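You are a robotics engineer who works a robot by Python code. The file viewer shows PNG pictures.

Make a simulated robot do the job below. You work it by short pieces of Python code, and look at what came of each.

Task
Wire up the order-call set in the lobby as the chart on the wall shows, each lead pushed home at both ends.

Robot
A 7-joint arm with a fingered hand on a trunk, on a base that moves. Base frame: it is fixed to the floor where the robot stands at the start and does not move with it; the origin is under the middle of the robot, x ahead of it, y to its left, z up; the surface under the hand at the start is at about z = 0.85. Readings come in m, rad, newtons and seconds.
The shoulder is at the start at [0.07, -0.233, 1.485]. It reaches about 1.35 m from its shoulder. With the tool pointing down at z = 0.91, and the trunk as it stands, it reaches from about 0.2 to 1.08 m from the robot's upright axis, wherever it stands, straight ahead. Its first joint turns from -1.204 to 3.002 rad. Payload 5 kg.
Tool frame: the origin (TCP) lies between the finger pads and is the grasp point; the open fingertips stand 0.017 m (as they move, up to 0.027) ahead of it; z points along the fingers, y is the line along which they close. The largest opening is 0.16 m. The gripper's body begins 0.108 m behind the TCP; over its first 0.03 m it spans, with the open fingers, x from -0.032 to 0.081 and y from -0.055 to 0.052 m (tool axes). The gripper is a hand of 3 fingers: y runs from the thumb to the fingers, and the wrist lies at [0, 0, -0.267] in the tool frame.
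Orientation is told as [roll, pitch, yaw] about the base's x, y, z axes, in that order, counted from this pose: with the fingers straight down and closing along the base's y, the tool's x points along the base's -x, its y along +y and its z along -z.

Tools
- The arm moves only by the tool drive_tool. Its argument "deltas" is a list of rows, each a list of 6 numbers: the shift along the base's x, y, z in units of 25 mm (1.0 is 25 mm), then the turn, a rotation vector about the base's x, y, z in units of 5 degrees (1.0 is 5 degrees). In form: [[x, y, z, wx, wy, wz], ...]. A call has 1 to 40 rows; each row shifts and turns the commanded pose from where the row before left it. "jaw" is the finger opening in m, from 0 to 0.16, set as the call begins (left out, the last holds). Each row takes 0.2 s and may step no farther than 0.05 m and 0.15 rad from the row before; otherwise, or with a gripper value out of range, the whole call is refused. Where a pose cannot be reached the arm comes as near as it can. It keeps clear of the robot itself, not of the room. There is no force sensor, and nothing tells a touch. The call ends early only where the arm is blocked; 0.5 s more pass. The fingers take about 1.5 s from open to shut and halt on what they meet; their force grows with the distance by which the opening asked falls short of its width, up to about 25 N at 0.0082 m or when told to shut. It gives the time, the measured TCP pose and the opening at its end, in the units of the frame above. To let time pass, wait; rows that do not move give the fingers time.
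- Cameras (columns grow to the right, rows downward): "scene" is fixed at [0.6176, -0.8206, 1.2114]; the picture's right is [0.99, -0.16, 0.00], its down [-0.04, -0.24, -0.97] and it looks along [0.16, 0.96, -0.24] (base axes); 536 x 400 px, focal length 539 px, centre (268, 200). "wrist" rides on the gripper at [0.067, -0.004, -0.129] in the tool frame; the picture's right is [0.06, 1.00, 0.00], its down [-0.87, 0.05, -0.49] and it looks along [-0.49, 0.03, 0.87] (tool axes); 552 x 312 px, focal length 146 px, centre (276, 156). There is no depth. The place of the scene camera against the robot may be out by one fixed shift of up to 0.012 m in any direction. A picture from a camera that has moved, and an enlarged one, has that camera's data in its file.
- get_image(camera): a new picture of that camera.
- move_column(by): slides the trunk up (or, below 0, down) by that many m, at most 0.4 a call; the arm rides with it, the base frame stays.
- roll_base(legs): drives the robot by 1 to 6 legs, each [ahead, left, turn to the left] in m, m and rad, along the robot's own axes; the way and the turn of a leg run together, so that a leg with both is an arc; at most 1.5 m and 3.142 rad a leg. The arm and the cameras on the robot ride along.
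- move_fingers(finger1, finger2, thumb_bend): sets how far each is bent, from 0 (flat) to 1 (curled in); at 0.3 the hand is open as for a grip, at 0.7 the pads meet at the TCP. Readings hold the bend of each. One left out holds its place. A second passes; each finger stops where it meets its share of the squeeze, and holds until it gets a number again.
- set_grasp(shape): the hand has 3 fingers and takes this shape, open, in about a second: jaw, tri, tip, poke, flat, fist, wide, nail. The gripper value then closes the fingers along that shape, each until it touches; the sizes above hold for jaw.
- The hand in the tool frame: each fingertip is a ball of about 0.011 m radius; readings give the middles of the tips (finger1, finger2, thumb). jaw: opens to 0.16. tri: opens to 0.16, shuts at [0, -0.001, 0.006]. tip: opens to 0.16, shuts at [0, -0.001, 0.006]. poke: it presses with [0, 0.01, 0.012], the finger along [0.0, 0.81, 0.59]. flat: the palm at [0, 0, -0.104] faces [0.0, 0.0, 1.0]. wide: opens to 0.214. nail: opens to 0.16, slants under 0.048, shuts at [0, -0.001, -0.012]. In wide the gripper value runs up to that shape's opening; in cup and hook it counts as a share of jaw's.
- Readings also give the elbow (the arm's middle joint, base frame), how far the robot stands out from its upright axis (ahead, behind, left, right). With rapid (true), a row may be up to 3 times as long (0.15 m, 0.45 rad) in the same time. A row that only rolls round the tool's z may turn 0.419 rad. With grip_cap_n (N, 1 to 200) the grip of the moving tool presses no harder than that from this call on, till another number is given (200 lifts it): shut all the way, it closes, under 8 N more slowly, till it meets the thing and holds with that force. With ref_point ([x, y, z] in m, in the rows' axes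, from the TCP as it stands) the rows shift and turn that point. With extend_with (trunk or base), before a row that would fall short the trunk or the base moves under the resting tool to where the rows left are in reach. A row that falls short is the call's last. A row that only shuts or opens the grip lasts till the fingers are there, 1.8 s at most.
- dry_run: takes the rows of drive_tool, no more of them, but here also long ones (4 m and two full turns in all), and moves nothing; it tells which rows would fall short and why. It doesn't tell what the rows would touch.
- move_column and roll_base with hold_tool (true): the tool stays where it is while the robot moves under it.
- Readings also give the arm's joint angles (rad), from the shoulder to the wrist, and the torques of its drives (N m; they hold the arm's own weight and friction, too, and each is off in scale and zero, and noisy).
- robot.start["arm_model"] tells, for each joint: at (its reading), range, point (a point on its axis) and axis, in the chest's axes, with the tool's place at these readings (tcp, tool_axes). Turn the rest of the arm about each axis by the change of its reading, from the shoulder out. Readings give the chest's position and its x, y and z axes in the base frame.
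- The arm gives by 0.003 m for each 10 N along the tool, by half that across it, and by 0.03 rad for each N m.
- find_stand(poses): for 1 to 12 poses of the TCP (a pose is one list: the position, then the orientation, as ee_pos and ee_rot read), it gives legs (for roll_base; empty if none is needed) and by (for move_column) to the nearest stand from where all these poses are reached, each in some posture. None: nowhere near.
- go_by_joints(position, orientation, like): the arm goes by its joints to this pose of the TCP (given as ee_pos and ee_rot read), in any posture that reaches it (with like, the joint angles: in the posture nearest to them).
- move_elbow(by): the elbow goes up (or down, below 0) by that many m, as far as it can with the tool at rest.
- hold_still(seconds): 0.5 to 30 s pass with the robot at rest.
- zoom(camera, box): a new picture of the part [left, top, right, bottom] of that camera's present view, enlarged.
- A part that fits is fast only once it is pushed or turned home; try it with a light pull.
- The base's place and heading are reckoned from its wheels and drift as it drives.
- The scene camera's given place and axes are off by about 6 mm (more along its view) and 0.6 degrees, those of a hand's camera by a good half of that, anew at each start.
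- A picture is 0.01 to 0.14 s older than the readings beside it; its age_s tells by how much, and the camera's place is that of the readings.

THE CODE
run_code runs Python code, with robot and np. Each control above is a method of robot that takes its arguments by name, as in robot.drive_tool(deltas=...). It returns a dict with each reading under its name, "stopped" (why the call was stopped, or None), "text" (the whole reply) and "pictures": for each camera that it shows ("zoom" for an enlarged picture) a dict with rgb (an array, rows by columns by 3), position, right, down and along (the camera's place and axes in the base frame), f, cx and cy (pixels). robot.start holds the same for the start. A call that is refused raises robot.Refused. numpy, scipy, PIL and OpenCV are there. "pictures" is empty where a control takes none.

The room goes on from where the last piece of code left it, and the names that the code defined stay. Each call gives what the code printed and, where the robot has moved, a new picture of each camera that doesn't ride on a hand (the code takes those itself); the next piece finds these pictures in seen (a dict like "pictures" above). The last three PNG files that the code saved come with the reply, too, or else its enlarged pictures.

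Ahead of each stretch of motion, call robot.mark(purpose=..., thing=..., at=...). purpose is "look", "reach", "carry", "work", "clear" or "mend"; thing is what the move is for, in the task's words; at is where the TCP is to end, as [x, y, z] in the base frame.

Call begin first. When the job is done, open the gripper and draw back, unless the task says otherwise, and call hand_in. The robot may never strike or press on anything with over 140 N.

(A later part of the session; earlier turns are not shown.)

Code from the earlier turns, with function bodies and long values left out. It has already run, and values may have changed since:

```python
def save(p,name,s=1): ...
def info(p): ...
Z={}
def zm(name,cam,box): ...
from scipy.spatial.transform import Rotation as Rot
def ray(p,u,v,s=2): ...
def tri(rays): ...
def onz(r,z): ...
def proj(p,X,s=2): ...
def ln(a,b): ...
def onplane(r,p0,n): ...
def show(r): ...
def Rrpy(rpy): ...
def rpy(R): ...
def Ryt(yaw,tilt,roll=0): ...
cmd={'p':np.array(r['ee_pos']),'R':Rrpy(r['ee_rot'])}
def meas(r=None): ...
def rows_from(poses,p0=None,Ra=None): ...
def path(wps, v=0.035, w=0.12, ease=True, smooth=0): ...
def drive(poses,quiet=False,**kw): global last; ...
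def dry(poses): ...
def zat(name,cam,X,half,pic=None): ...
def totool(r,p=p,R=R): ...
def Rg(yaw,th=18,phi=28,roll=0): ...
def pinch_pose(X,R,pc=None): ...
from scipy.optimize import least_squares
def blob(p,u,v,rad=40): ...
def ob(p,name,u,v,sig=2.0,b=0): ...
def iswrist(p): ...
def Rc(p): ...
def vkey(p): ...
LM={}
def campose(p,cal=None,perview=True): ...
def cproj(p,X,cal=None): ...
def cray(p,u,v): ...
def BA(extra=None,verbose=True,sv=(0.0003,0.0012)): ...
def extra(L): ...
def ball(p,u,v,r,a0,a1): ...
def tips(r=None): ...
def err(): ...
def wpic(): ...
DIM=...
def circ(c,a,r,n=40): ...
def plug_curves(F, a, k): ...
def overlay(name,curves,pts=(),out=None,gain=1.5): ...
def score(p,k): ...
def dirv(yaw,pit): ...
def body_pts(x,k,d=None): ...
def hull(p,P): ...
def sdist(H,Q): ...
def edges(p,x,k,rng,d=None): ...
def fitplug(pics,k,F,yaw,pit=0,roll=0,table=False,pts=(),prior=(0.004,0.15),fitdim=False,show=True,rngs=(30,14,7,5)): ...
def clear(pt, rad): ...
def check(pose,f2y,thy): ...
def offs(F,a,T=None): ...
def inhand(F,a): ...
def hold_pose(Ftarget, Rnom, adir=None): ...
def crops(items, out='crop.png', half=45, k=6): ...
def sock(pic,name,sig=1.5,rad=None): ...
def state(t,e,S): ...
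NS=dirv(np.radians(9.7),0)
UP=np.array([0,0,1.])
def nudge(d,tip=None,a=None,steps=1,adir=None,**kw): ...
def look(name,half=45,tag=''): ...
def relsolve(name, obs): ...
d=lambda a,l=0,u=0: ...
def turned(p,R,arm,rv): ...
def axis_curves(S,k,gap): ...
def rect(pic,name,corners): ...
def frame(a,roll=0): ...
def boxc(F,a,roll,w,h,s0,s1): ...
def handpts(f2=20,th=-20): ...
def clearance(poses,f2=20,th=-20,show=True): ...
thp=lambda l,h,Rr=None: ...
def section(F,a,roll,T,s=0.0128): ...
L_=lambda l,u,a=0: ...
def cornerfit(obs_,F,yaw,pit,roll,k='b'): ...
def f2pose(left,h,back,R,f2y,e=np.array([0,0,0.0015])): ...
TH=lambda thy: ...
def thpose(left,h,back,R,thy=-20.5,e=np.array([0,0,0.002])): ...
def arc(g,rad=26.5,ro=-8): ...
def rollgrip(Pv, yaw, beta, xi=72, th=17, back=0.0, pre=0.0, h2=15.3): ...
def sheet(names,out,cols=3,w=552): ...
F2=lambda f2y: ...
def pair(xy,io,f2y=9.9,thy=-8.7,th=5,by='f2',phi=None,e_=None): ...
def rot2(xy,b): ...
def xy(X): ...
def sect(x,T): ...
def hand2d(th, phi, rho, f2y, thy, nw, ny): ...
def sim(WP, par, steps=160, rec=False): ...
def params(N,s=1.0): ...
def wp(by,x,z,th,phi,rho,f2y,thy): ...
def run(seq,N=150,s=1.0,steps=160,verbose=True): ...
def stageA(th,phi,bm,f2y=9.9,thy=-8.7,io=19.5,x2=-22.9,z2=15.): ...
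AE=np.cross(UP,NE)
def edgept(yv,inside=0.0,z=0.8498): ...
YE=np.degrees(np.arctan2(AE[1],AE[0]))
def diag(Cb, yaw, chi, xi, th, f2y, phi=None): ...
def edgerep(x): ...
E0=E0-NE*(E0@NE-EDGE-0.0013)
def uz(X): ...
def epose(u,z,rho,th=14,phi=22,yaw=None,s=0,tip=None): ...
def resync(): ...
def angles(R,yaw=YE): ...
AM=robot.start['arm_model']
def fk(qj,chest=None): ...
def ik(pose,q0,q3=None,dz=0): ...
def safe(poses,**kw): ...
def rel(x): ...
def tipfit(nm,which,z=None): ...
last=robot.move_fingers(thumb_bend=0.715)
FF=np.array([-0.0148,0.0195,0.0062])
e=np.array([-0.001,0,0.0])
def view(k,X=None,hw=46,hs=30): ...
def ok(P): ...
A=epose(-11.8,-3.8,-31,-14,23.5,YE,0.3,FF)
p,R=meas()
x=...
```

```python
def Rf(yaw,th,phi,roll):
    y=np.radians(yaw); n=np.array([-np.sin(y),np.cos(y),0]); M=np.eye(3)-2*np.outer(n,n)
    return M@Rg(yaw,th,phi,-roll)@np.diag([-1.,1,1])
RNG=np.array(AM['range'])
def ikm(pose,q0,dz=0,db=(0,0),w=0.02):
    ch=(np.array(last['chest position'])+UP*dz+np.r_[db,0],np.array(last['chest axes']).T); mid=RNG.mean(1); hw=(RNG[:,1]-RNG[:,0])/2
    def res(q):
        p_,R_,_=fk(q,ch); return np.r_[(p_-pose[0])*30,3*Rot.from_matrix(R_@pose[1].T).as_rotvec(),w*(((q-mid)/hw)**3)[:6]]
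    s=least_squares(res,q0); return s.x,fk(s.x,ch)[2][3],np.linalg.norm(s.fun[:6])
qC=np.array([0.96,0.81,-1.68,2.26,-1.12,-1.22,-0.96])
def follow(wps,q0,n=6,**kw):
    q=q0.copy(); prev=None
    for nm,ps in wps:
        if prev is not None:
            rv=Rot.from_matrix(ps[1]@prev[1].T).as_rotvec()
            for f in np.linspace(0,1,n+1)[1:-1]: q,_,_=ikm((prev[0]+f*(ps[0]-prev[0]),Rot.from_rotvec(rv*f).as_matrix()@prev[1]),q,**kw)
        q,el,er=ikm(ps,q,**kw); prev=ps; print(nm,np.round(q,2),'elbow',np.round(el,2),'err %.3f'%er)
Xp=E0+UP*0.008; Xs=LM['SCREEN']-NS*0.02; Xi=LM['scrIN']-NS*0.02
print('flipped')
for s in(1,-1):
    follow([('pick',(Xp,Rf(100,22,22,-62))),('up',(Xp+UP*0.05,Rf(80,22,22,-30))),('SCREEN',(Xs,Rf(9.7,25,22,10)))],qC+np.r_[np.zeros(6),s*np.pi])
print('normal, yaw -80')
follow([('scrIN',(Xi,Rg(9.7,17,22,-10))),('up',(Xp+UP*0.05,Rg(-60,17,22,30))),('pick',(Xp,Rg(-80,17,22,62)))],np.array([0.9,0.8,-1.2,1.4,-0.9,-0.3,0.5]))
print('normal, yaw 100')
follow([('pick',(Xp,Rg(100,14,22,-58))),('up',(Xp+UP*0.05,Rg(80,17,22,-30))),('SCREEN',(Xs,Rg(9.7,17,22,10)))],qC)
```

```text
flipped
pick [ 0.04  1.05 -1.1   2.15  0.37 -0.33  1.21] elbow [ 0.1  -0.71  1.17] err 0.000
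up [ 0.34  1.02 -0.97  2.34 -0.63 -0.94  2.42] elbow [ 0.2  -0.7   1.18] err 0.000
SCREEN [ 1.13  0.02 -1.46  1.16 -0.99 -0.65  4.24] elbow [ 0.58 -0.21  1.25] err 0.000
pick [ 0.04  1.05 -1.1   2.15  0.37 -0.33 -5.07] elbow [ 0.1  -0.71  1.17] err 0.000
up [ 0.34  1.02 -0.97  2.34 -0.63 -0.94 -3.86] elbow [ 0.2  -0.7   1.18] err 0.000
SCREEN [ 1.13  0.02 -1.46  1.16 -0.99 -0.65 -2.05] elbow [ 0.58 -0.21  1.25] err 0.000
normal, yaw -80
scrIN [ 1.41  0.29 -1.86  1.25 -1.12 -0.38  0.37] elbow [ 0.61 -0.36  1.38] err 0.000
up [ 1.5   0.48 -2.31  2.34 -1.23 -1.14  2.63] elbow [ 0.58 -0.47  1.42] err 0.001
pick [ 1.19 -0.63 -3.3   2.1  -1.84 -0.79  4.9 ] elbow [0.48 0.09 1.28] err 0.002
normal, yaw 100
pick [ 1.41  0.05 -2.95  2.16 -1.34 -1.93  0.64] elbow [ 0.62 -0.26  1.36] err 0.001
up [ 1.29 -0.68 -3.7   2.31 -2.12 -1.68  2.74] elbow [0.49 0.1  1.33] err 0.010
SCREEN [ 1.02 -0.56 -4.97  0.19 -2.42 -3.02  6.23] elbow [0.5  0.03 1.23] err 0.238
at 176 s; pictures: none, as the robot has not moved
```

```python
print(np.round(AM['axis'],2)); print(np.round(AM['point'],3)); print(AM['at'])
rng2=np.random.default_rng(1)
def scan(pose,dz=0,db=(0,0),n=40,turn=0):
    Rz=Rot.from_rotvec([0,0,turn]).as_matrix()
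    ch=(Rz@np.array(last['chest position'])+UP*dz+np.r_[db,0],Rz@np.array(last['chest axes']).T); out=[]
    for k in range(n):
        q0=RNG[:,0]+(RNG[:,1]-RNG[:,0])*rng2.uniform(0.1,0.9,7)
        def res(q):
            p_,R_,_=fk(q,ch); return np.r_[(p_-pose[0])*5,Rot.from_matrix(R_@pose[1].T).as_rotvec()]
        s=least_squares(res,q0,bounds=(RNG[:,0],RNG[:,1]),max_nfev=40)
        if np.linalg.norm(s.fun)<2e-3: out.append(np.r_[s.x,fk(s.x,ch)[2][3],np.minimum(s.x-RNG[:,0],RNG[:,1]-s.x).min()])
    out=np.array(out); return out[np.argsort(out[:,2])] if len(out) else out
np.set_printoptions(linewidth=160,suppress=True)
for nm,ps in [('flip pick',(Xp,Rf(100,22,22,-62))),('flip SCREEN',(Xs,Rf(9.7,25,22,10))),('-80 pick',(Xp,Rg(-80,17,22,62))),('100 pick',(Xp,Rg(100,14,22,-58)))]:
    o=scan(ps,n=24); print(nm); print(np.round(o[::max(1,len(o)//7)],2))
```

```text
[[ 0.   -1.    0.  ]
 [ 0.39 -0.   -0.92]
 [ 0.92  0.09  0.39]
 [-0.4   0.3   0.87]
 [ 0.92  0.17  0.36]
 [-0.19  0.98 -0.  ]
 [ 0.01 -0.   -1.  ]]
[[ 0.063 -0.144  0.001]
 [ 0.063 -0.232  0.001]
 [ 0.218 -0.218  0.066]
 [ 0.58  -0.148  0.207]
 [ 0.597  0.256  0.073]
 [ 0.63   0.262 -0.015]
 [ 0.63   0.262 -0.07 ]]
[1.96611, -0.08604, -1.88129, 1.664, -1.19136, 0.35709, 1.7572]
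flip pick
[[ 0.64  1.08 -1.88  2.14  0.7  -0.38  1.32  0.24 -0.71  1.24  0.38]
 [ 0.55  1.09 -1.76  2.14  0.65 -0.37  1.3   0.22 -0.72  1.23  0.37]
 [ 0.32  1.09 -1.46  2.14  0.53 -0.35  1.27  0.17 -0.72  1.2   0.37]
 [ 0.07  1.06 -1.14  2.15  0.39 -0.33  1.22  0.11 -0.71  1.18  0.37]
 [-0.18  0.96 -0.79  2.15  0.2  -0.32  1.16  0.04 -0.68  1.14  0.36]
 [-0.19  0.95 -0.76  2.15  0.19 -0.32  1.15  0.03 -0.68  1.14  0.36]
 [-0.31  0.86 -0.56  2.15  0.05 -0.31  1.1  -0.02 -0.65  1.11  0.36]
 [-0.49  0.31  0.03  2.14 -0.59 -0.36  0.89 -0.15 -0.41  0.99  0.37]
 [-0.31 -0.28  0.59  2.11 -1.31 -0.53  0.69 -0.07 -0.1   0.95  0.12]]
flip SCREEN
[[ 1.53 -0.11 -2.18  1.22 -0.69 -0.21 -1.51  0.62 -0.14  1.44  0.29]
 [ 1.41 -0.04 -1.95  1.2  -0.81 -0.33 -1.69  0.62 -0.18  1.38  0.36]
 [ 1.19  0.01 -1.55  1.17 -0.96 -0.58 -1.98  0.59 -0.21  1.27  0.42]
 [ 0.94 -0.01 -1.12  1.15 -1.03 -0.89 -2.32  0.53 -0.2   1.17  0.39]
 [ 0.94 -0.01 -1.12  1.15 -1.03 -0.9  -2.33  0.53 -0.2   1.16  0.39]
 [ 0.89 -0.03 -1.03  1.15 -1.02 -0.96 -2.41  0.52 -0.19  1.14  0.38]
 [ 0.73 -0.1  -0.76  1.18 -0.9  -1.17 -2.76  0.46 -0.15  1.08  0.24]
 [ 0.57 -0.19 -0.58  1.24 -0.52 -1.33  2.98  0.39 -0.11  1.04  0.02]
 [ 0.5  -0.26 -0.53  1.27 -0.07 -1.36  2.49  0.36 -0.07  1.03  0.14]
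 [ 0.47 -0.33 -0.49  1.26  0.31 -1.35  2.09  0.34 -0.04  1.03  0.07]
 [ 0.46 -0.4  -0.45  1.24  0.56 -1.32  1.79  0.33 -0.    1.04  0.  ]]
-80 pick
[[ 0.8   0.65 -1.83  2.14 -1.23 -2.01  2.59  0.4  -0.55  1.15  0.  ]
 [ 0.05  0.6  -1.28  2.13  1.46 -0.67 -0.51  0.1  -0.52  1.    0.  ]
 [ 0.04  0.59 -1.26  2.13  1.45 -0.67 -0.51  0.1  -0.52  1.    0.01]
 [-0.03  0.57 -1.17  2.13  1.38 -0.65 -0.52  0.07 -0.51  0.99  0.08]
 [-0.18  0.5  -0.97  2.14  1.22 -0.6  -0.55  0.   -0.48  0.98  0.25]
 [-0.3   0.41 -0.8   2.15  1.06 -0.56 -0.59 -0.06 -0.43  0.97  0.36]
 [-0.56 -0.04 -0.3   2.17  0.48 -0.45 -0.77 -0.2  -0.2   0.99  0.34]
 [-0.61 -0.4  -0.    2.18  0.09 -0.42 -0.9  -0.2  -0.02  1.04  0.  ]]
100 pick
[[ 0.79  1.   -2.08  2.19  0.87 -0.62 -2.63  0.29 -0.69  1.23  0.33]
 [ 0.72  1.02 -1.99  2.19  0.83 -0.61 -2.64  0.27 -0.7   1.23  0.32]
 [ 0.62  1.03 -1.85  2.19  0.77 -0.6  -2.66  0.25 -0.7   1.22  0.32]
 [ 0.55  1.04 -1.77  2.19  0.73 -0.59 -2.67  0.23 -0.7   1.21  0.32]
 [ 0.01  0.99 -1.07  2.2   0.44 -0.55 -2.77  0.09 -0.69  1.15  0.23]
 [-0.06  0.97 -0.97  2.2   0.38 -0.55 -2.79  0.07 -0.68  1.14  0.21]
 [-0.06  0.97 -0.97  2.2   0.38 -0.55 -2.79  0.07 -0.68  1.14  0.21]
 [-0.47  0.53 -0.25  2.2  -0.17 -0.53 -2.99 -0.12 -0.51  1.03  0.01]
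 [-0.41 -0.27  0.45  2.18 -1.03 -0.65  3.   -0.11 -0.1   0.97  0.  ]
 [-0.4  -0.28  0.45  2.18 -1.04 -0.66  3.   -0.11 -0.1   0.97  0.  ]]
at 176 s; pictures: none, as the robot has not moved
```

```python
robot.mark(purpose='mend',thing='blue lead, first plug',at=[float(v) for v in cmd['p']])
last=robot.move_fingers(finger1=0.32,thumb_bend=0.668)
print(last['fingertips'],last['bend'])
view('E',E0+UP*0.008-AE*0.005)
```

```text
[[0.0151, 0.0583, 0.005], [-0.0146, 0.02, 0.0056], [0.0, -0.0204, 0.0051]] [0.46, 0.65, 0.66]
f2 [-11.1  -4.8   1. ] th [16.1 13.5 -0.5] [-14.0175  23.6432 -31.7018] [ 1.46  0.27 -2.39  2.23 -1.47 -1.04  0.15]
at 178 s; pictures: scene, wE.png, sE.png
```

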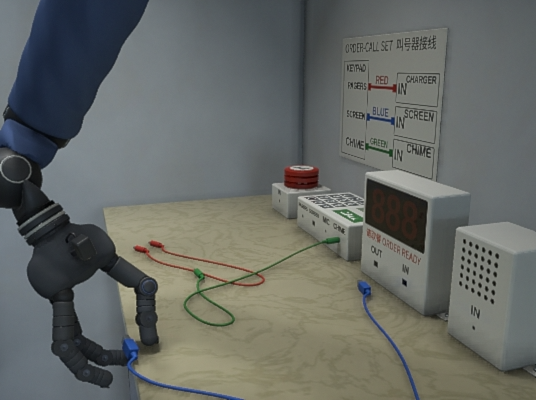

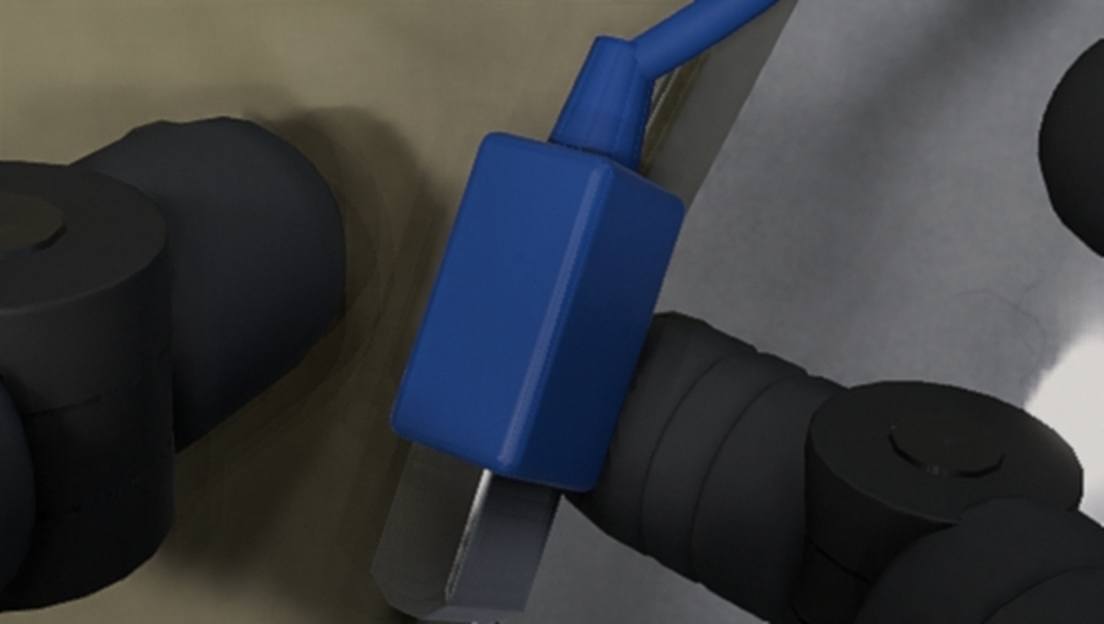

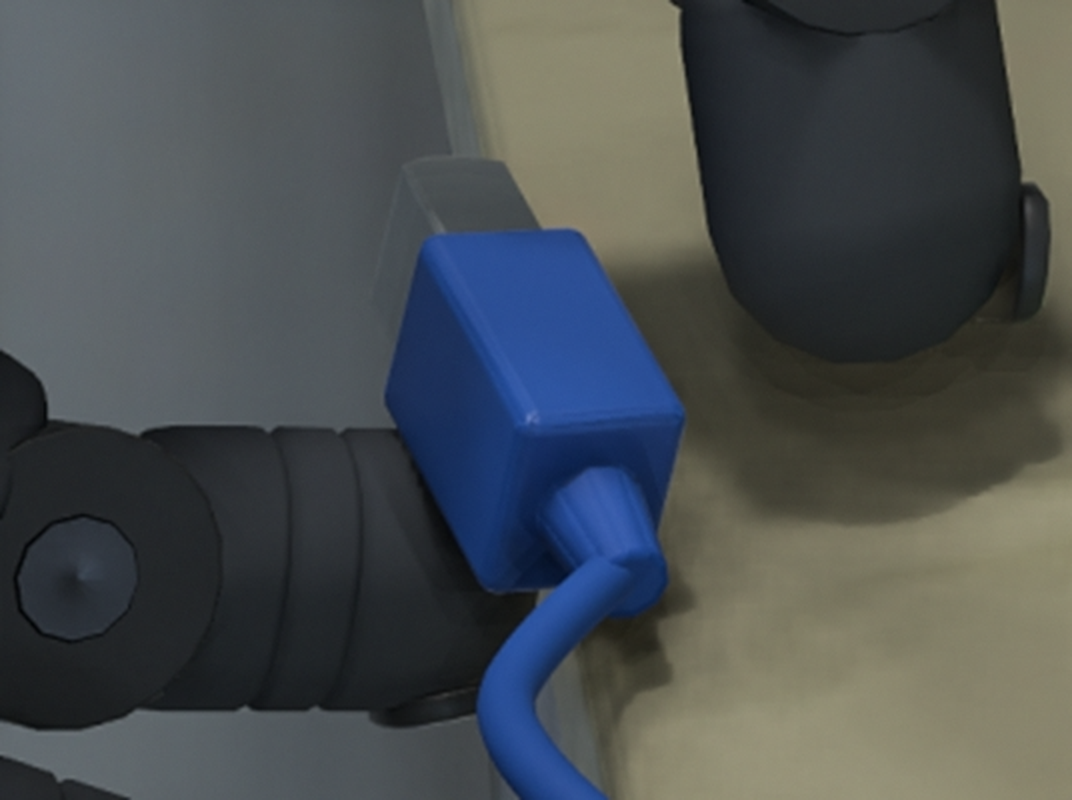

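```python
x=cornerfit([('wE',0,-1,1,391,428),('wE',0,1,1,504,472),('wE',0,1,-1,592,488),('wE',0.0255,-1,1,485,134),('wE',0.0255,1,1,606,160),('wE',0.0255,1,-1,684,203),
 ('sE',0,1,1,428,240),('sE',0,-1,1,578,230),('sE',0,1,-1,386,403),('sE',0.0255,1,1,529,420),('sE',0.0255,-1,1,683,410),('sE',0.0255,1,-1,488,590)],E0+UP*0.012+AE*0.010,110,8,5)
edgerep(x); TT=np.array([0,-0.0195,0.0053]); T=rel(x); print(uz(x[:3]))
for A in [epose(-13,-9,-38,2,22,YE+4,-8,FF),epose(-13,-9,-38,8,22,YE+8,-8,FF),epose(-12.5,-8,-34,8,22,YE+8,-8,FF)]:
    P=path([A],v=0.004,w=0.05); print(len(P),ok(P))
    q=np.array(last['joint angles']); o=scan(A,n=14); print(np.round(o[::max(1,len(o)//6)],2))
```

```text
[ 0.5364 -0.1562  0.8614] [111.5873   6.4655  13.6129] [-9.  1. -3.  5. -2.  2. -6. -8. -2. -1.  2. -5. -7. -2. -1.  1. -3.  3. -4.  2.  2.  3. -3.  4.]
s 0 [[-11.0, 6.0], [1.0, 3.0], [4.7, 17.2]] (BL,BR,TR)
s 0.0128 [[-8.4, 4.5], [3.6, 1.6], [7.3, 15.8]] (BL,BR,TR)
s 0.0255 [[-5.7, 3.1], [6.3, 0.1], [10.0, 14.3]] (BL,BR,TR)
f1 left/up/behind [20.8  7.2 24.8]
f2 left/up/behind [  3.8 -17.2   6.1]
th left/up/behind [-24.8  13.1   8.8]
chi 105 gap -0.4 | xi 17 gap 7.8 | iota 46.6
[-4.5 11.6  6.8]
9 OK
[[ 0.96  1.01 -1.92  2.28  0.03 -1.06 -1.99  0.33 -0.69  1.28  0.24]
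 [ 0.7   1.04 -1.6   2.28 -0.05 -1.06 -2.08  0.27 -0.7   1.24  0.24]
 [ 0.53  1.03 -1.4   2.28 -0.1  -1.06 -2.14  0.24 -0.7   1.21  0.24]]
12 OK
[[ 1.45  0.86 -2.57  2.25  0.27 -0.84 -1.86  0.45 -0.65  1.41  0.  ]
 [ 1.26  0.99 -2.28  2.25  0.12 -0.83 -1.94  0.38 -0.69  1.36  0.26]
 [ 0.69  1.1  -1.55  2.25 -0.15 -0.83 -2.08  0.25 -0.72  1.26  0.26]
 [ 0.31  1.05 -1.08  2.25 -0.31 -0.84 -2.16  0.18 -0.71  1.19  0.26]
 [-0.23  0.57 -0.2   2.24 -0.84 -0.91 -2.42 -0.   -0.53  1.01  0.27]]
12 OK
[[ 1.33  0.96 -2.29  2.25 -0.07 -0.82 -1.75  0.4  -0.68  1.38  0.26]
 [ 1.27  0.99 -2.2   2.25 -0.11 -0.82 -1.77  0.38 -0.69  1.36  0.26]
 [ 1.02  1.06 -1.87  2.25 -0.24 -0.82 -1.84  0.33 -0.71  1.31  0.27]
 [ 0.67  1.07 -1.44  2.25 -0.39 -0.83 -1.91  0.26 -0.71  1.25  0.27]
 [ 0.3   1.01 -0.97  2.24 -0.56 -0.85 -2.    0.19 -0.69  1.18  0.27]
 [-0.19  0.24  0.08  2.21 -1.38 -1.03 -2.33  0.   -0.37  0.94  0.09]
 [-0.13 -0.34  0.11  2.21  1.39 -1.66  0.8   0.04 -0.05  0.95  0.06]]
at 178 s; pictures: scene
```

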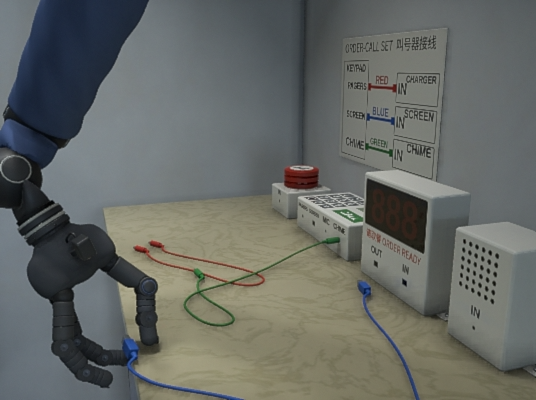

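```python
print(err()*1000); e=np.array([-0.0007,0,-0.0004])
A1=epose(-11.9,-10.2,-36,-10,23,YE,-0.5,FF); A2=epose(-12,-10.0,-37,-7,23,YE,-9.5,FF)
P=path([A1,A2],v=0.0018,w=0.02); print(len(P),ok(P))
for q in P[::3]+[P[-1]]:
    c=check((q[0]+e,q[1]),19.5,-19.5); print({k:c[k] for k in('f2','f2nA','f2nB','th','thnA','thnB')})
```

```text
[-0.6631  0.8261 -0.8084]
13 OK
{'f2': -0.2, 'f2nA': 1.6, 'f2nB': 4.4, 'th': 6.2, 'thnA': 11.5, 'thnB': 6.8}
{'f2': -0.0, 'f2nA': 1.3, 'f2nB': 4.0, 'th': 4.9, 'thnA': 10.6, 'thnB': 6.1}
{'f2': 0.1, 'f2nA': 1.0, 'f2nB': 3.6, 'th': 3.6, 'thnA': 9.8, 'thnB': 5.5}
{'f2': 0.2, 'f2nA': 0.8, 'f2nB': 3.6, 'th': 4.1, 'thnA': 10.3, 'thnB': 6.2}
{'f2': 0.2, 'f2nA': 0.7, 'f2nB': 3.6, 'th': 4.4, 'thnA': 10.6, 'thnB': 6.7}
{'f2': 0.2, 'f2nA': 0.7, 'f2nB': 3.6, 'th': 4.4, 'thnA': 10.6, 'thnB': 6.7}
at 178 s; pictures: scene
```

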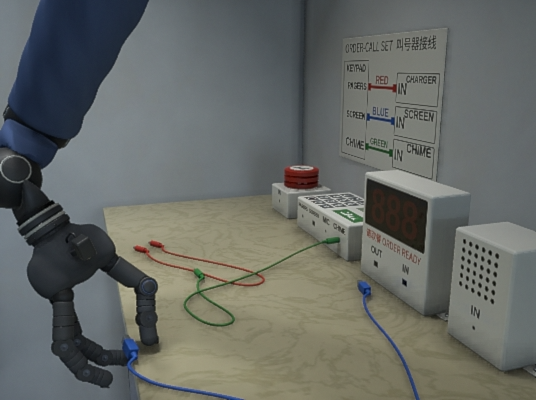

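```python
robot.mark(purpose='mend',thing='blue lead, first plug',at=[float(v) for v in A2[0]])
safe(P)
view('F',E0+UP*0.006-AE*0.007); print(last['fingertips'],last['bend'],last['elbow'])
```

```text
err mm [-2.6 -0.2  0.2] deg [-0.24 -0.35  0.02]
f2 [-13.8  -9.5  -9.5] th [18.9 16.3 -7.6] [ -7.2209  23.1915 -37.3257] [ 1.44  0.48 -2.41  2.26 -1.02 -1.29 -0.37]
[[0.0149, 0.0874, 0.006], [-0.0146, 0.02, 0.0056], [0.0, -0.0204, 0.0051]] [0.32, 0.65, 0.66] [0.5695, -0.4738, 1.3929]
at 181 s; pictures: scene, wF.png, sF.png
```

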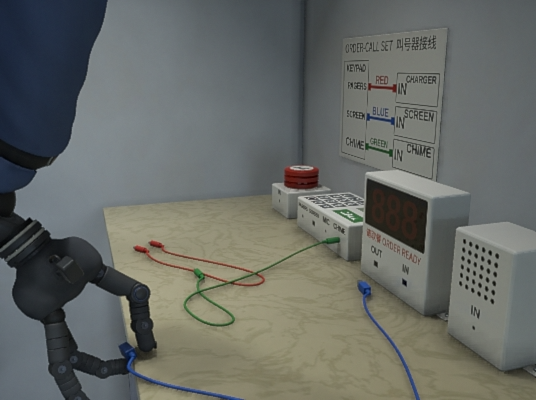

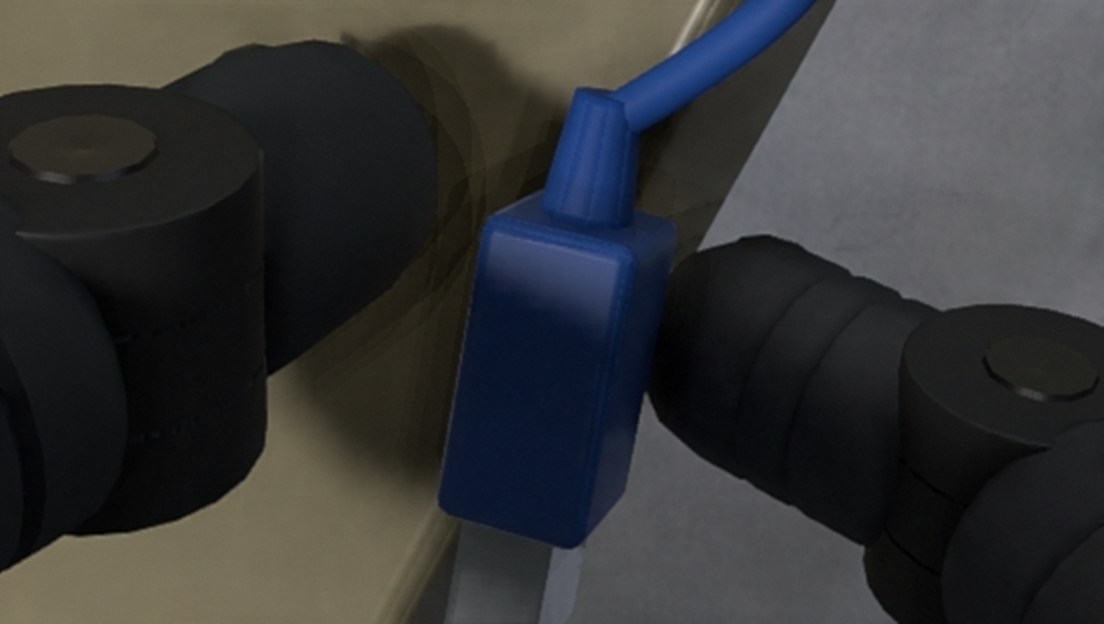

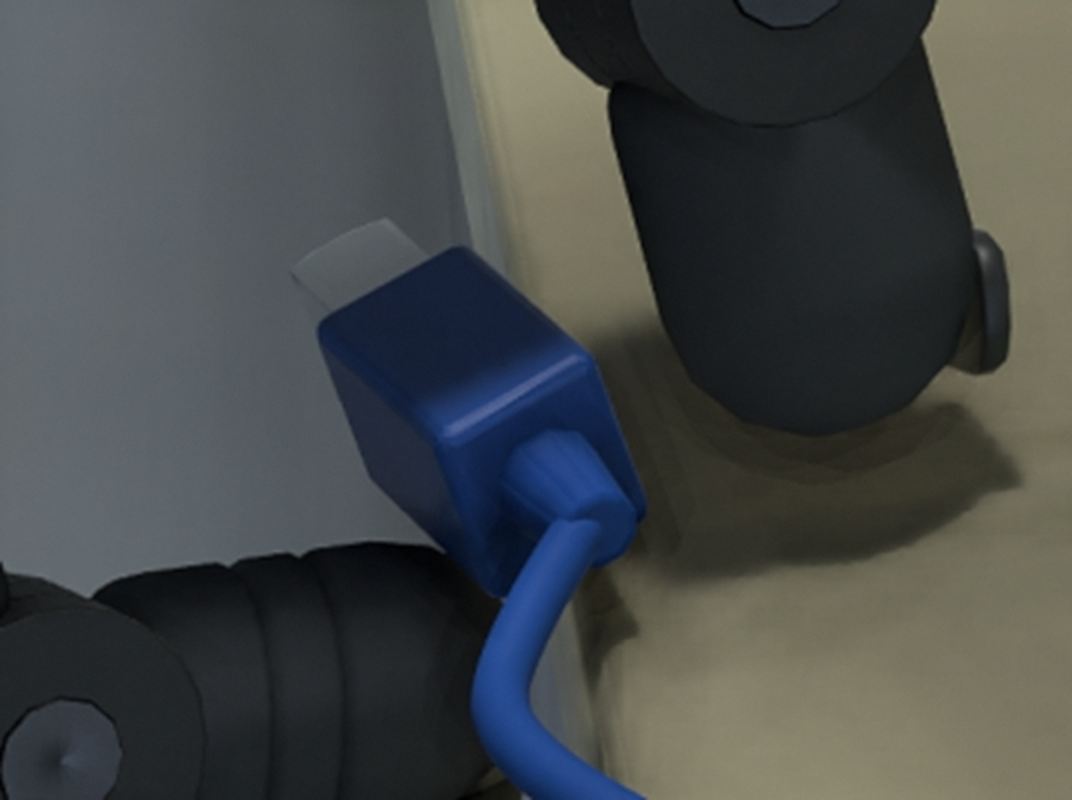

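```python
x=cornerfit([('wF',0,-1,1,440,505),('wF',0,1,1,575,546),('wF',0,1,-1,625,494),('wF',0.0255,-1,1,486,219),('wF',0.0255,1,1,628,250),('wF',0.0255,1,-1,674,223),
 ('sF',0,1,1,320,326),('sF',0,-1,1,463,247),('sF',0,1,-1,369,477),('sF',0.0255,1,1,446,441),('sF',0.0255,-1,1,591,358),('sF',0.0255,1,-1,496,597),('sF',0.0255,-1,-1,646,512)],E0+UP*0.008+AE*0.006,110,-5,-20)
edgerep(x); T=rel(x); print(uz(x[:3])); tipfit('wF',1); tipfit('wF',2)
last=robot.hold_still(seconds=0.5) if False else last
```

```text
[ 0.5318 -0.1571  0.8554] [116.5493  -5.1199 -12.6383] [-7.  7. -2.  9. -1.  2. -4. -7.  2. -1.  4. -8. -6. -2. -0. -3.  3.  7. -6. -3.  1. -3.  3.  6.  4.  7.]
s 0 [[-12.0, -2.9], [-0.3, -0.2], [-3.7, 14.1]] (BL,BR,TR)
s 0.0128 [[-8.3, -1.8], [3.5, 1.0], [0.0, 15.3]] (BL,BR,TR)
s 0.0255 [[-4.6, -0.7], [7.2, 2.1], [3.7, 16.4]] (BL,BR,TR)
f1 left/up/behind [22.1  8.9 37.8]
f2 left/up/behind [ 12.6 -13.9  12.8]
th left/up/behind [-24.    3.6  22.9]
chi 46 gap -1.5 | xi -12 gap 6.4 | iota 25.5
[-9.2  5.6  6.8]
f2 [-14.5  21.6   6.2] n 40 med 0.31
thumb [  0.4 -19.    5.3] n 40 med 0.13
at 181 s; pictures: none, as the robot has not moved
```

```python
FF=np.array([-0.0147,0.021,0.0062]); TT=np.array([0,-0.019,0.0053]); e=np.array([-0.002,0,0.0])
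p,R=meas(); print(uz(p+R@FF))
A1=epose(-14,-7,-39,-5,23,YE+1,-10,FF); A2=epose(-14,-6.3,-46,5,22,YE+10,-11.5,FF)
P=path([A1,A2],v=0.0015,w=0.018); print(len(P),ok(P))
for q in P[::4]+[P[-1]]:
    c=check((q[0]+e,q[1]),21,-19); print({k:c[k] for k in('f2','f2nA','f2nB','th','thnA','thnB')})
```

```text
[-15.  -10.2 -10.2]
24 OK
{'f2': 2.6, 'f2nA': 3.0, 'f2nB': 6.0, 'th': 5.0, 'thnA': 11.2, 'thnB': 7.4}
{'f2': 2.3, 'f2nA': 2.0, 'f2nB': 5.3, 'th': 9.2, 'thnA': 15.9, 'thnB': 12.2}
{'f2': 2.3, 'f2nA': 1.5, 'f2nB': 5.4, 'th': 10.2, 'thnA': 17.2, 'thnB': 13.8}
{'f2': 2.3, 'f2nA': 1.0, 'f2nB': 5.4, 'th': 11.2, 'thnA': 18.5, 'thnB': 15.3}
{'f2': 2.4, 'f2nA': 0.6, 'f2nB': 5.5, 'th': 12.2, 'thnA': 19.8, 'thnB': 16.9}
{'f2': 2.3, 'f2nA': 0.2, 'f2nB': 5.7, 'th': 13.2, 'thnA': 21.2, 'thnB': 18.5}
{'f2': 2.3, 'f2nA': 0.1, 'f2nB': 5.7, 'th': 13.7, 'thnA': 21.9, 'thnB': 19.3}
at 181 s; pictures: scene
```

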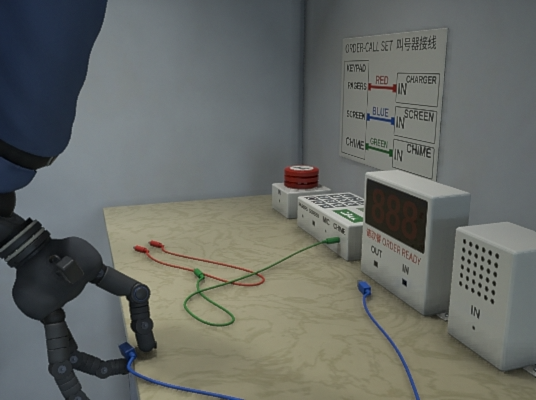

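```python
robot.mark(purpose='reach',thing='blue lead, first plug',at=[float(v) for v in A2[0]])
safe(P)
view('G',E0+UP*0.006-AE*0.007); print(last['fingertips'],last['bend'],last['elbow'])
```

```text
err mm [-1.4 -0.3 -0.7] deg [ 0.12 -0.43 -0.25]
f2 [-13.3  -7.1 -11.8] th [14.7 24.5 -5.7] [ 11.994   28.8741 -45.4273] [ 1.03  1.03 -2.17  2.26  0.52 -0.83 -2.4 ]
[[0.0149, 0.0874, 0.006], [-0.0146, 0.02, 0.0056], [0.0, -0.0204, 0.0051]] [0.32, 0.65, 0.66] [0.3285, -0.698, 1.3073]
at 187 s; pictures: scene, wG.png, sG.png
```

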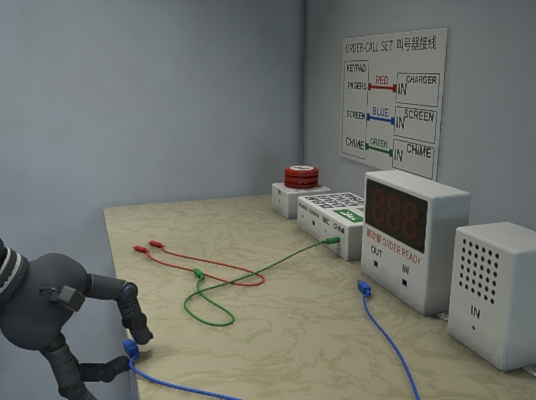

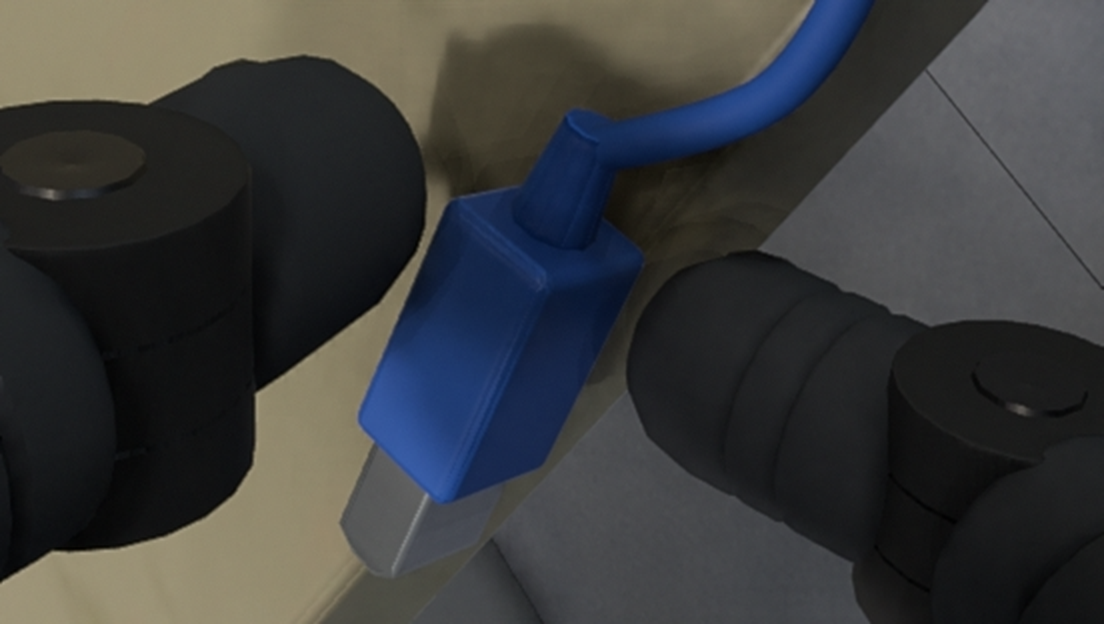

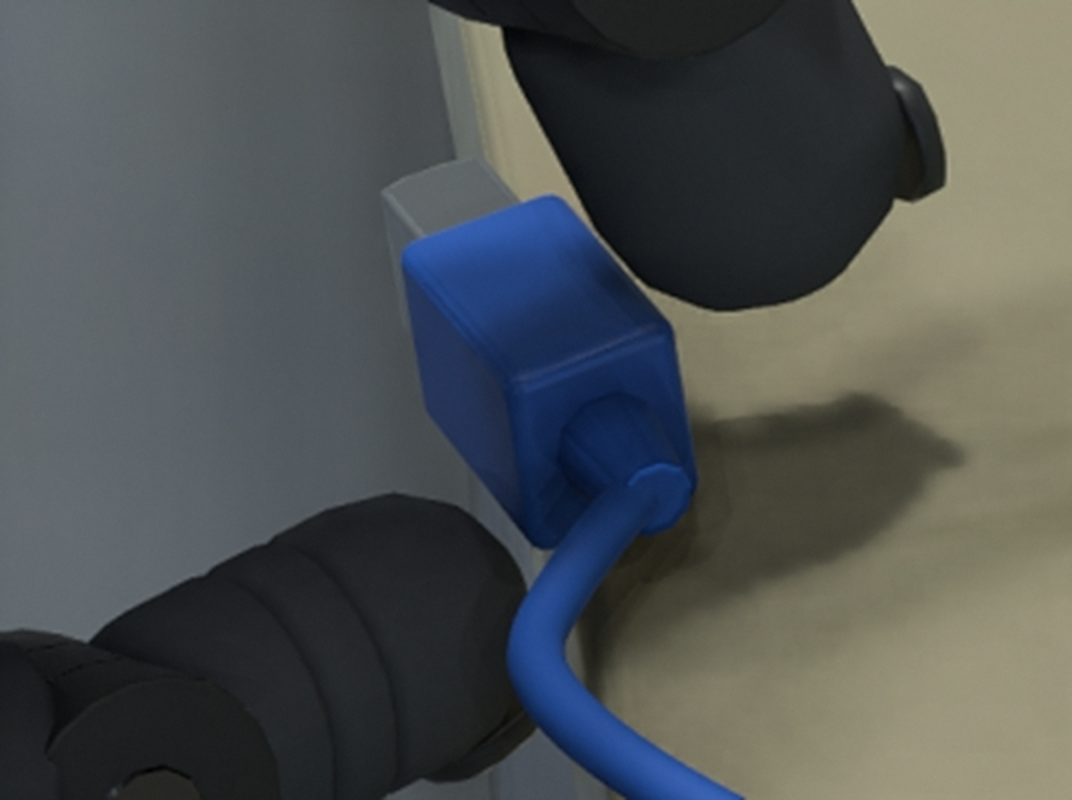

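```python
x=cornerfit([('wG',0,-1,1,360,419),('wG',0,1,1,440,501),('wG',0,1,-1,542,464),('wG',0.0255,-1,1,452,201),('wG',0.0255,1,1,545,284),('wG',0.0255,1,-1,643,258),
 ('sG',0,1,1,404,254),('sG',0,-1,1,554,197),('sG',0,1,-1,428,411),('sG',0.0255,1,1,515,385),('sG',0.0255,-1,1,670,324),('sG',0.0255,1,-1,538,547),('sG',0.0255,-1,-1,696,480)],E0+UP*0.008+AE*0.006,110,0,0)
edgerep(x); print(uz(x[:3])); tipfit('wG',1); tipfit('wG',2)
def rel(x):
    a_=dirv(x[3],x[4]); n,u=frame(a_,x[5]); p,R=meas(); T=np.array([p+R@FF,p+R@TT]); o=[]
    for nm,t in zip(('f2','th'),T):
        v=np.array([(t-x[:3])@n,(t-x[:3])@u,-(t-x[:3])@a_])*1000; o.append(v); print(nm,'left/up/behind',np.round(v,1))
    f,t=o[0][:2]-[6.35,-7.35],o[1][:2]-[-6.35,7.35]
    print('chi %.0f gap %.1f | xi %.0f gap %.1f | iota %.1f | th_eff %.1f'%(np.degrees(np.arctan2(-f[1],f[0])),np.linalg.norm(f)-10.5,np.degrees(np.arctan2(t[1],-t[0])),np.linalg.norm(t)-11.6,np.degrees(np.arctan2(o[1][1]-o[0][1],o[0][0]-o[1][0])),np.degrees(np.arcsin(R[:,2]@a_))))
    return T
rel(x)
```

```text
[ 0.5371 -0.1548  0.8581] [112.987   -2.8217  -5.6957] [-18.   2. -10.   8.  -8.  -1. -18.  -7. -11.  -2.  -3. -10.  -8.   1.  -2.   1.   1.  12. -11.   1.  -6.   2.  -0.  12.   1.  18.]
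s 0 [[-7.6, 0.4], [4.7, 1.6], [3.1, 16.3]] (BL,BR,TR)
s 0.0128 [[-4.6, 1.0], [7.6, 2.3], [6.0, 16.9]] (BL,BR,TR)
s 0.0255 [[-1.7, 1.6], [10.6, 2.9], [9.0, 17.5]] (BL,BR,TR)
[-3.6  8.3  8.1]
f2 [-14.   22.5   6.2] n 40 med 0.06
thumb [  1.2 -17.9   5.3] n 40 med 0.04
f2 left/up/behind [ 15.7 -14.8  16.4]
th left/up/behind [-16.   13.7  18.5]
chi 39 gap 1.4 | xi 34 gap -0.1 | iota 42.0 | th_eff 4.2
at 187 s; pictures: none, as the robot has not moved
```

```python
r=robot.get_image(camera='wrist'); print([k for k in r.keys()][:8], r.get('ee_pos'), last['ee_pos'])
last=robot.move_fingers(finger2=0.595)
print(last['fingertips'],last['bend'],last['ee_pos'])
view('H',E0+UP*0.004-AE*0.007,60,36)
tipfit('wH',1); tipfit('wH',2)
```

```text
['stopped', 'text', 'taken', 'pictures'] None [0.5452, -0.1777, 0.8647]
[[0.0149, 0.0874, 0.006], [-0.0147, 0.0313, 0.0059], [0.0, -0.0204, 0.0051]] [0.32, 0.59, 0.66] [0.5451, -0.1775, 0.8647]
f2 [-13.4  -7.1 -11.6] th [14.6 24.5 -5.5] [ 11.994   28.8741 -45.4273] [ 1.03  1.03 -2.17  2.26  0.52 -0.83 -2.39]
f2 [-13.9  34.5   6.2] n 40 med 0.05
thumb [  1.3 -18.    5.3] n 40 med 0.05
at 188 s; pictures: scene, wH.png, sH.png
```

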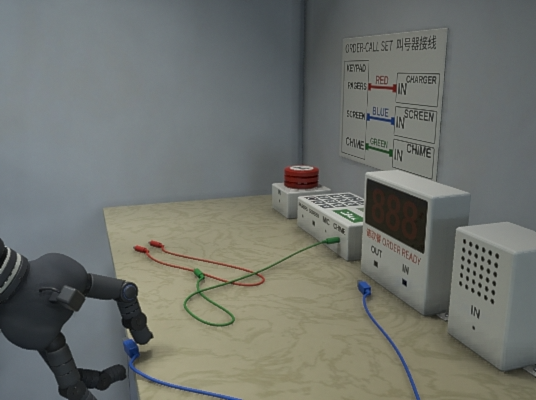

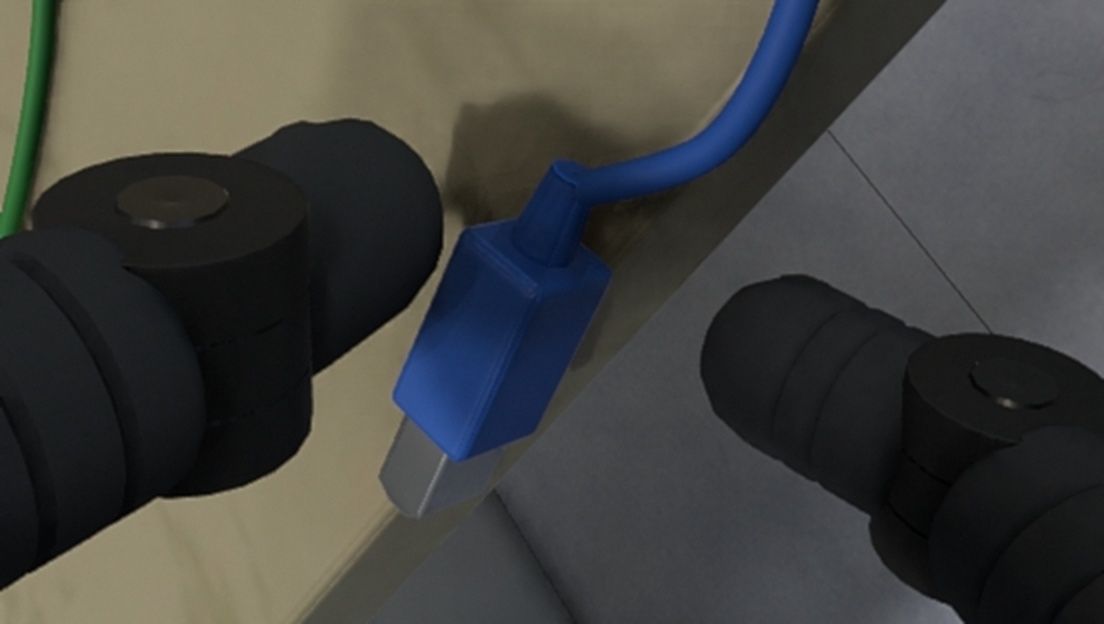

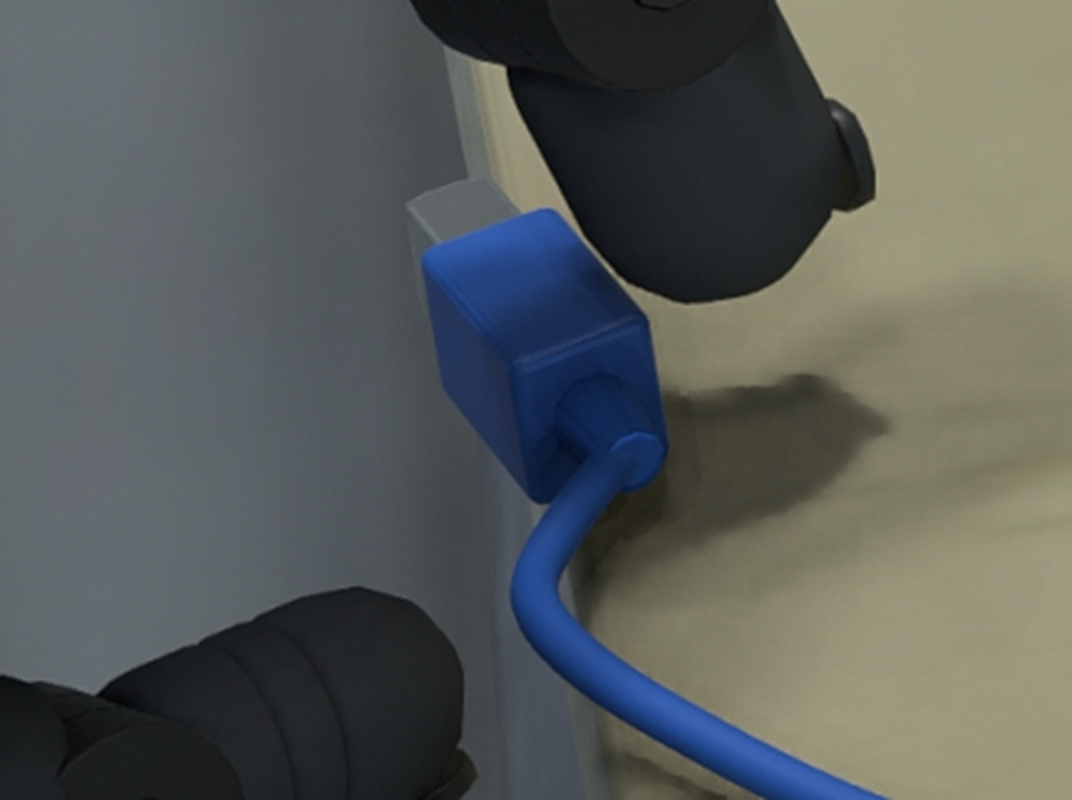

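```python
def jointfit(corners,sil,x0,flat=None,verbose=True):
    # corners as for cornerfit; sil = [(pic, 1|2, u, v)]; unknown: plug pose, a shift of the hand, y and z of both tips
    d_=DIM['b']; pp,R=meas(); t0=np.array(last['fingertips'])[1:].copy(); t0[:,0]=[-0.0147,0]; rad=[0.0105,0.0116]
    def pts(x,s,i,j,ins=0.0003):
        a=dirv(x[3],x[4]); n,u=frame(a,x[5]); return x[:3]-a*s+n*i*(d_['w']/2-ins)+u*j*(d_['h']/2-ins)
    def tipsw(x): 
        t=t0+x[9:15].reshape(2,3); return pp+x[6:9]+t@R.T,t
    def res(x):
        o=[]
        for nm,s,i,j,u,v in corners:
            X=pts(x,s,i,j); o+=list((cproj(Z[nm],X-(x[6:9] if nm[0]=='w' else 0))-[u,v])/3)
        Tw,_=tipsw(x)
        for nm,k,u,v in sil:
            o0,D=cray(Z[nm],u,v); D=D/np.linalg.norm(D); o0=o0+(x[6:9] if nm[0]=='w' else 0)
            o.append((np.linalg.norm(np.cross(Tw[k-1]-o0,D))-rad[k-1]+0.0001)/0.0003)
        o+=list(x[6:9]/0.0015)+list(x[9:15]/np.array([0.0007,0.002,0.001]*2))
        if flat is not None: o.append((pts(x,flat[0],flat[1],-1,0)[2]-0.8498)/0.0003)
        return np.array(o)
    s=least_squares(res,np.r_[x0,np.zeros(9)],x_scale=[1e-3]*3+[0.02]*3+[1e-3]*9); x=s.x; Tw,t=tipsw(x)
    print('plug',uz(x[:3]),np.round(np.degrees(x[3:6]),1),'hand shift',np.round(x[6:9]*1000,1),'tips',np.round(t*1000,1).tolist(),'rms %.2f'%np.sqrt(np.mean(s.fun**2)))
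    a_=dirv(x[3],x[4]); n,u=frame(a_,x[5]); o=[]
    for nm,tw in zip(('f2','th'),Tw):
        v=np.array([(tw-x[:3])@n,(tw-x[:3])@u,-(tw-x[:3])@a_])*1000; o.append(v); print(nm,'uz',uz(tw),'left/up/behind',np.round(v,1))
    f,tt=o[0][:2]-[6.35,-7.35],o[1][:2]-[-6.35,7.35]
    print('chi %.0f gap %.1f | xi %.0f gap %.1f | iota %.1f | th_eff %.1f'%(np.degrees(np.arctan2(-f[1],f[0])),np.linalg.norm(f)-10.5,np.degrees(np.arctan2(tt[1],-tt[0])),np.linalg.norm(tt)-11.6,np.degrees(np.arctan2(o[1][1]-o[0][1],o[0][0]-o[1][0])),np.degrees(np.arcsin(R[:,2]@a_))))
    for s_ in(0,0.0128,0.0255): print('  s',s_,[uz(pts(x,s_,i,j,0))[:2].tolist() for i,j in((1,-1),(-1,-1),(-1,1))],'(BL,BR,TR)')
    return x,Tw,t
cH=[('wH',0,-1,1,394,397),('wH',0,1,1,455,460),('wH',0,1,-1,533,432),('wH',0.0255,-1,1,464,230),('wH',0.0255,1,1,536,293),('wH',0.0255,1,-1,611,273),
 ('sH',0,1,1,424,257),('sH',0,-1,1,549,209),('sH',0,1,-1,444,387),('sH',0.0255,1,1,516,366),('sH',0.0255,-1,1,646,315),('sH',0.0255,1,-1,536,502),('sH',0.0255,-1,-1,667,446)]
sH_=[('sH',2,u,v) for u,v in[(605,262),(635,287),(685,302),(735,296),(780,278),(815,240)]]+[('sH',1,u,v) for u,v in[(358,587),(410,598),(445,627),(462,670)]]+[('wH',2,u,v) for u,v in[(345,119),(390,130),(425,165),(442,215),(437,255)]]+[('wH',1,u,v) for u,v in[(790,275),(745,285),(712,320),(700,360),(715,405)]]
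xj,Tw,tj=jointfit(cH,sH_,x)
xj,Tw,tj=jointfit(cH,sH_,x,flat=(0.0128,0))
```

```text
plug [-3.1  6.2 13.1] [113.4  -2.3  -5. ] hand shift [-0.7  2.4  1.5] tips [[-14.0, 34.4, 7.0], [0.8, -17.9, 6.2]] rms 0.96
f2 uz [-20.1 -15.3 -15.9] left/up/behind [ 25.3 -20.3  23.3]
th uz [14.8 24.8 -4. ] left/up/behind [-14.8  16.5  21.7]
chi 34 gap 12.5 | xi 47 gap 0.8 | iota 42.6 | th_eff 3.5
  s 0 [[-8.6, -1.7], [3.7, -0.5], [2.3, 14.1]] (BL,BR,TR)
  s 0.0128 [[-5.5, -1.2], [6.7, -0.0], [5.4, 14.6]] (BL,BR,TR)
  s 0.0255 [[-2.5, -0.7], [9.8, 0.5], [8.4, 15.1]] (BL,BR,TR)
plug [-3.2  6.7 12.2] [113.4  -2.3  -5.1] hand shift [-0.5  1.6  1.9] tips [[-14.0, 34.4, 6.9], [0.9, -17.9, 6.1]] rms 0.96
f2 uz [-20.1 -14.9 -16.7] left/up/behind [ 25.2 -20.4  23.2]
th uz [14.7 25.2 -4.9] left/up/behind [-14.8  16.4  21.6]
chi 35 gap 12.5 | xi 47 gap 0.8 | iota 42.6 | th_eff 3.6
  s 0 [[-8.6, -1.1], [3.6, -0.0], [2.2, 14.6]] (BL,BR,TR)
  s 0.0128 [[-5.6, -0.6], [6.7, 0.5], [5.3, 15.1]] (BL,BR,TR)
  s 0.0255 [[-2.5, -0.1], [9.7, 1.0], [8.3, 15.6]] (BL,BR,TR)
at 188 s; pictures: none, as the robot has not moved
```

```python
FF=np.array([-0.014,0.0344,0.007]); TT=np.array([0.0009,-0.0179,0.0061]); print(err()*1000)
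e=np.array([-0.0019,0.0018,0.0010])
A1=epose(-15.5,-12,-46,9,23,112,-7,FF); A2=epose(-12.9,-9.5,-46,11,24,113.4,-3.2,FF)
P=path([A1,A2],v=0.003,w=0.04); print(len(P),ok(P))
for q in P[::2]+[P[-1]]: print(uz(q[0]+e+q[1]@FF),uz(q[0]+e+q[1]@TT),uz(q[0]+e+q[1]@np.array([0.015,0.0874,0.006])))
R=A2[1]
for t in[(0,-0.008,0.005),(0,-0.002,0),(0,0.002,-0.004)]: print(uz(A2[0]+e+R@np.array(t)))
```

```text
[-1.5364 -0.1127 -0.709 ]
8 OK
[-19.7 -14.7 -15.8] [15.3 25.2 -3.6] [-35.2 -44.5 -66. ]
[-17.8 -13.5 -11.8] [16.7 26.5  1.2] [-31.1 -44.  -62.2]
[-15.5 -12.   -7.1] [18.3 28.1  7.1] [-26.3 -43.4 -57.5]
[-13.3  -9.9  -3.8] [19.7 30.4 11.6] [-21.5 -41.8 -54.5]
[-12.9  -9.5  -3.2] [20.  30.9 12.5] [-20.5 -41.5 -53.9]
[14.1 24.4  7.6]
[ 8.1 23.6  2.7]
[ 3.7 23.4 -0.9]
at 188 s; pictures: scene
```

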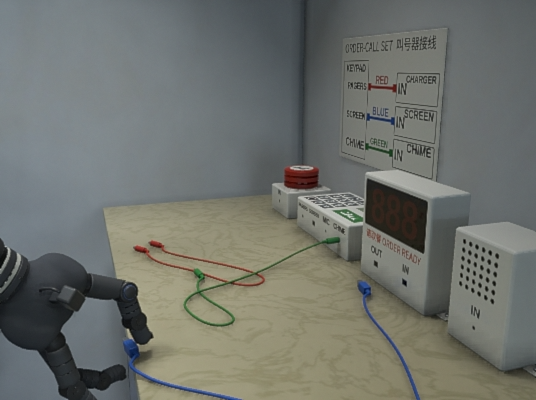

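```python
A1=epose(-16,-12,-49,9,23,112,-7,FF); A2=epose(-13.6,-9.3,-52,11,24,113.4,-3.2,FF)
P=path([A1,A2],v=0.003,w=0.03)
R=A2[1]
for t in[(0,-0.008,0.005),(0,-0.004,0.002),(0,0.002,-0.004)]: print(uz(A2[0]+e+R@np.array(t)))
robot.mark(purpose='reach',thing='blue lead, first plug',at=[float(v) for v in A2[0]])
if safe(P):
    last=robot.move_fingers(thumb_bend=0.735); print(last['fingertips'],last['bend'],err()*1000)
    view('I',E0+UP*0.008-AE*0.002,52,36)
```

```text
[ 9.8 27.4  6.7]
[ 6.2 26.2  3.6]
[-0.4 25.2 -1.7]
err mm [-1.1 -0.3  0.3] deg [ 0.57 -0.71 -0.17]
[[0.0149, 0.0874, 0.006], [-0.0147, 0.0313, 0.0059], [-0.0003, -0.0056, 0.0017]] [0.32, 0.59, 0.72] [-1.3481 -0.3541  0.0772]
f2 [-13.  -10.5  -5.1] th [15.1 33.9  9.1] [ 21.9027  32.648  -50.3841] [ 0.98  1.08 -2.14  2.22  0.52 -0.57 -2.5 ]
at 191 s; pictures: scene, wI.png, sI.png
```

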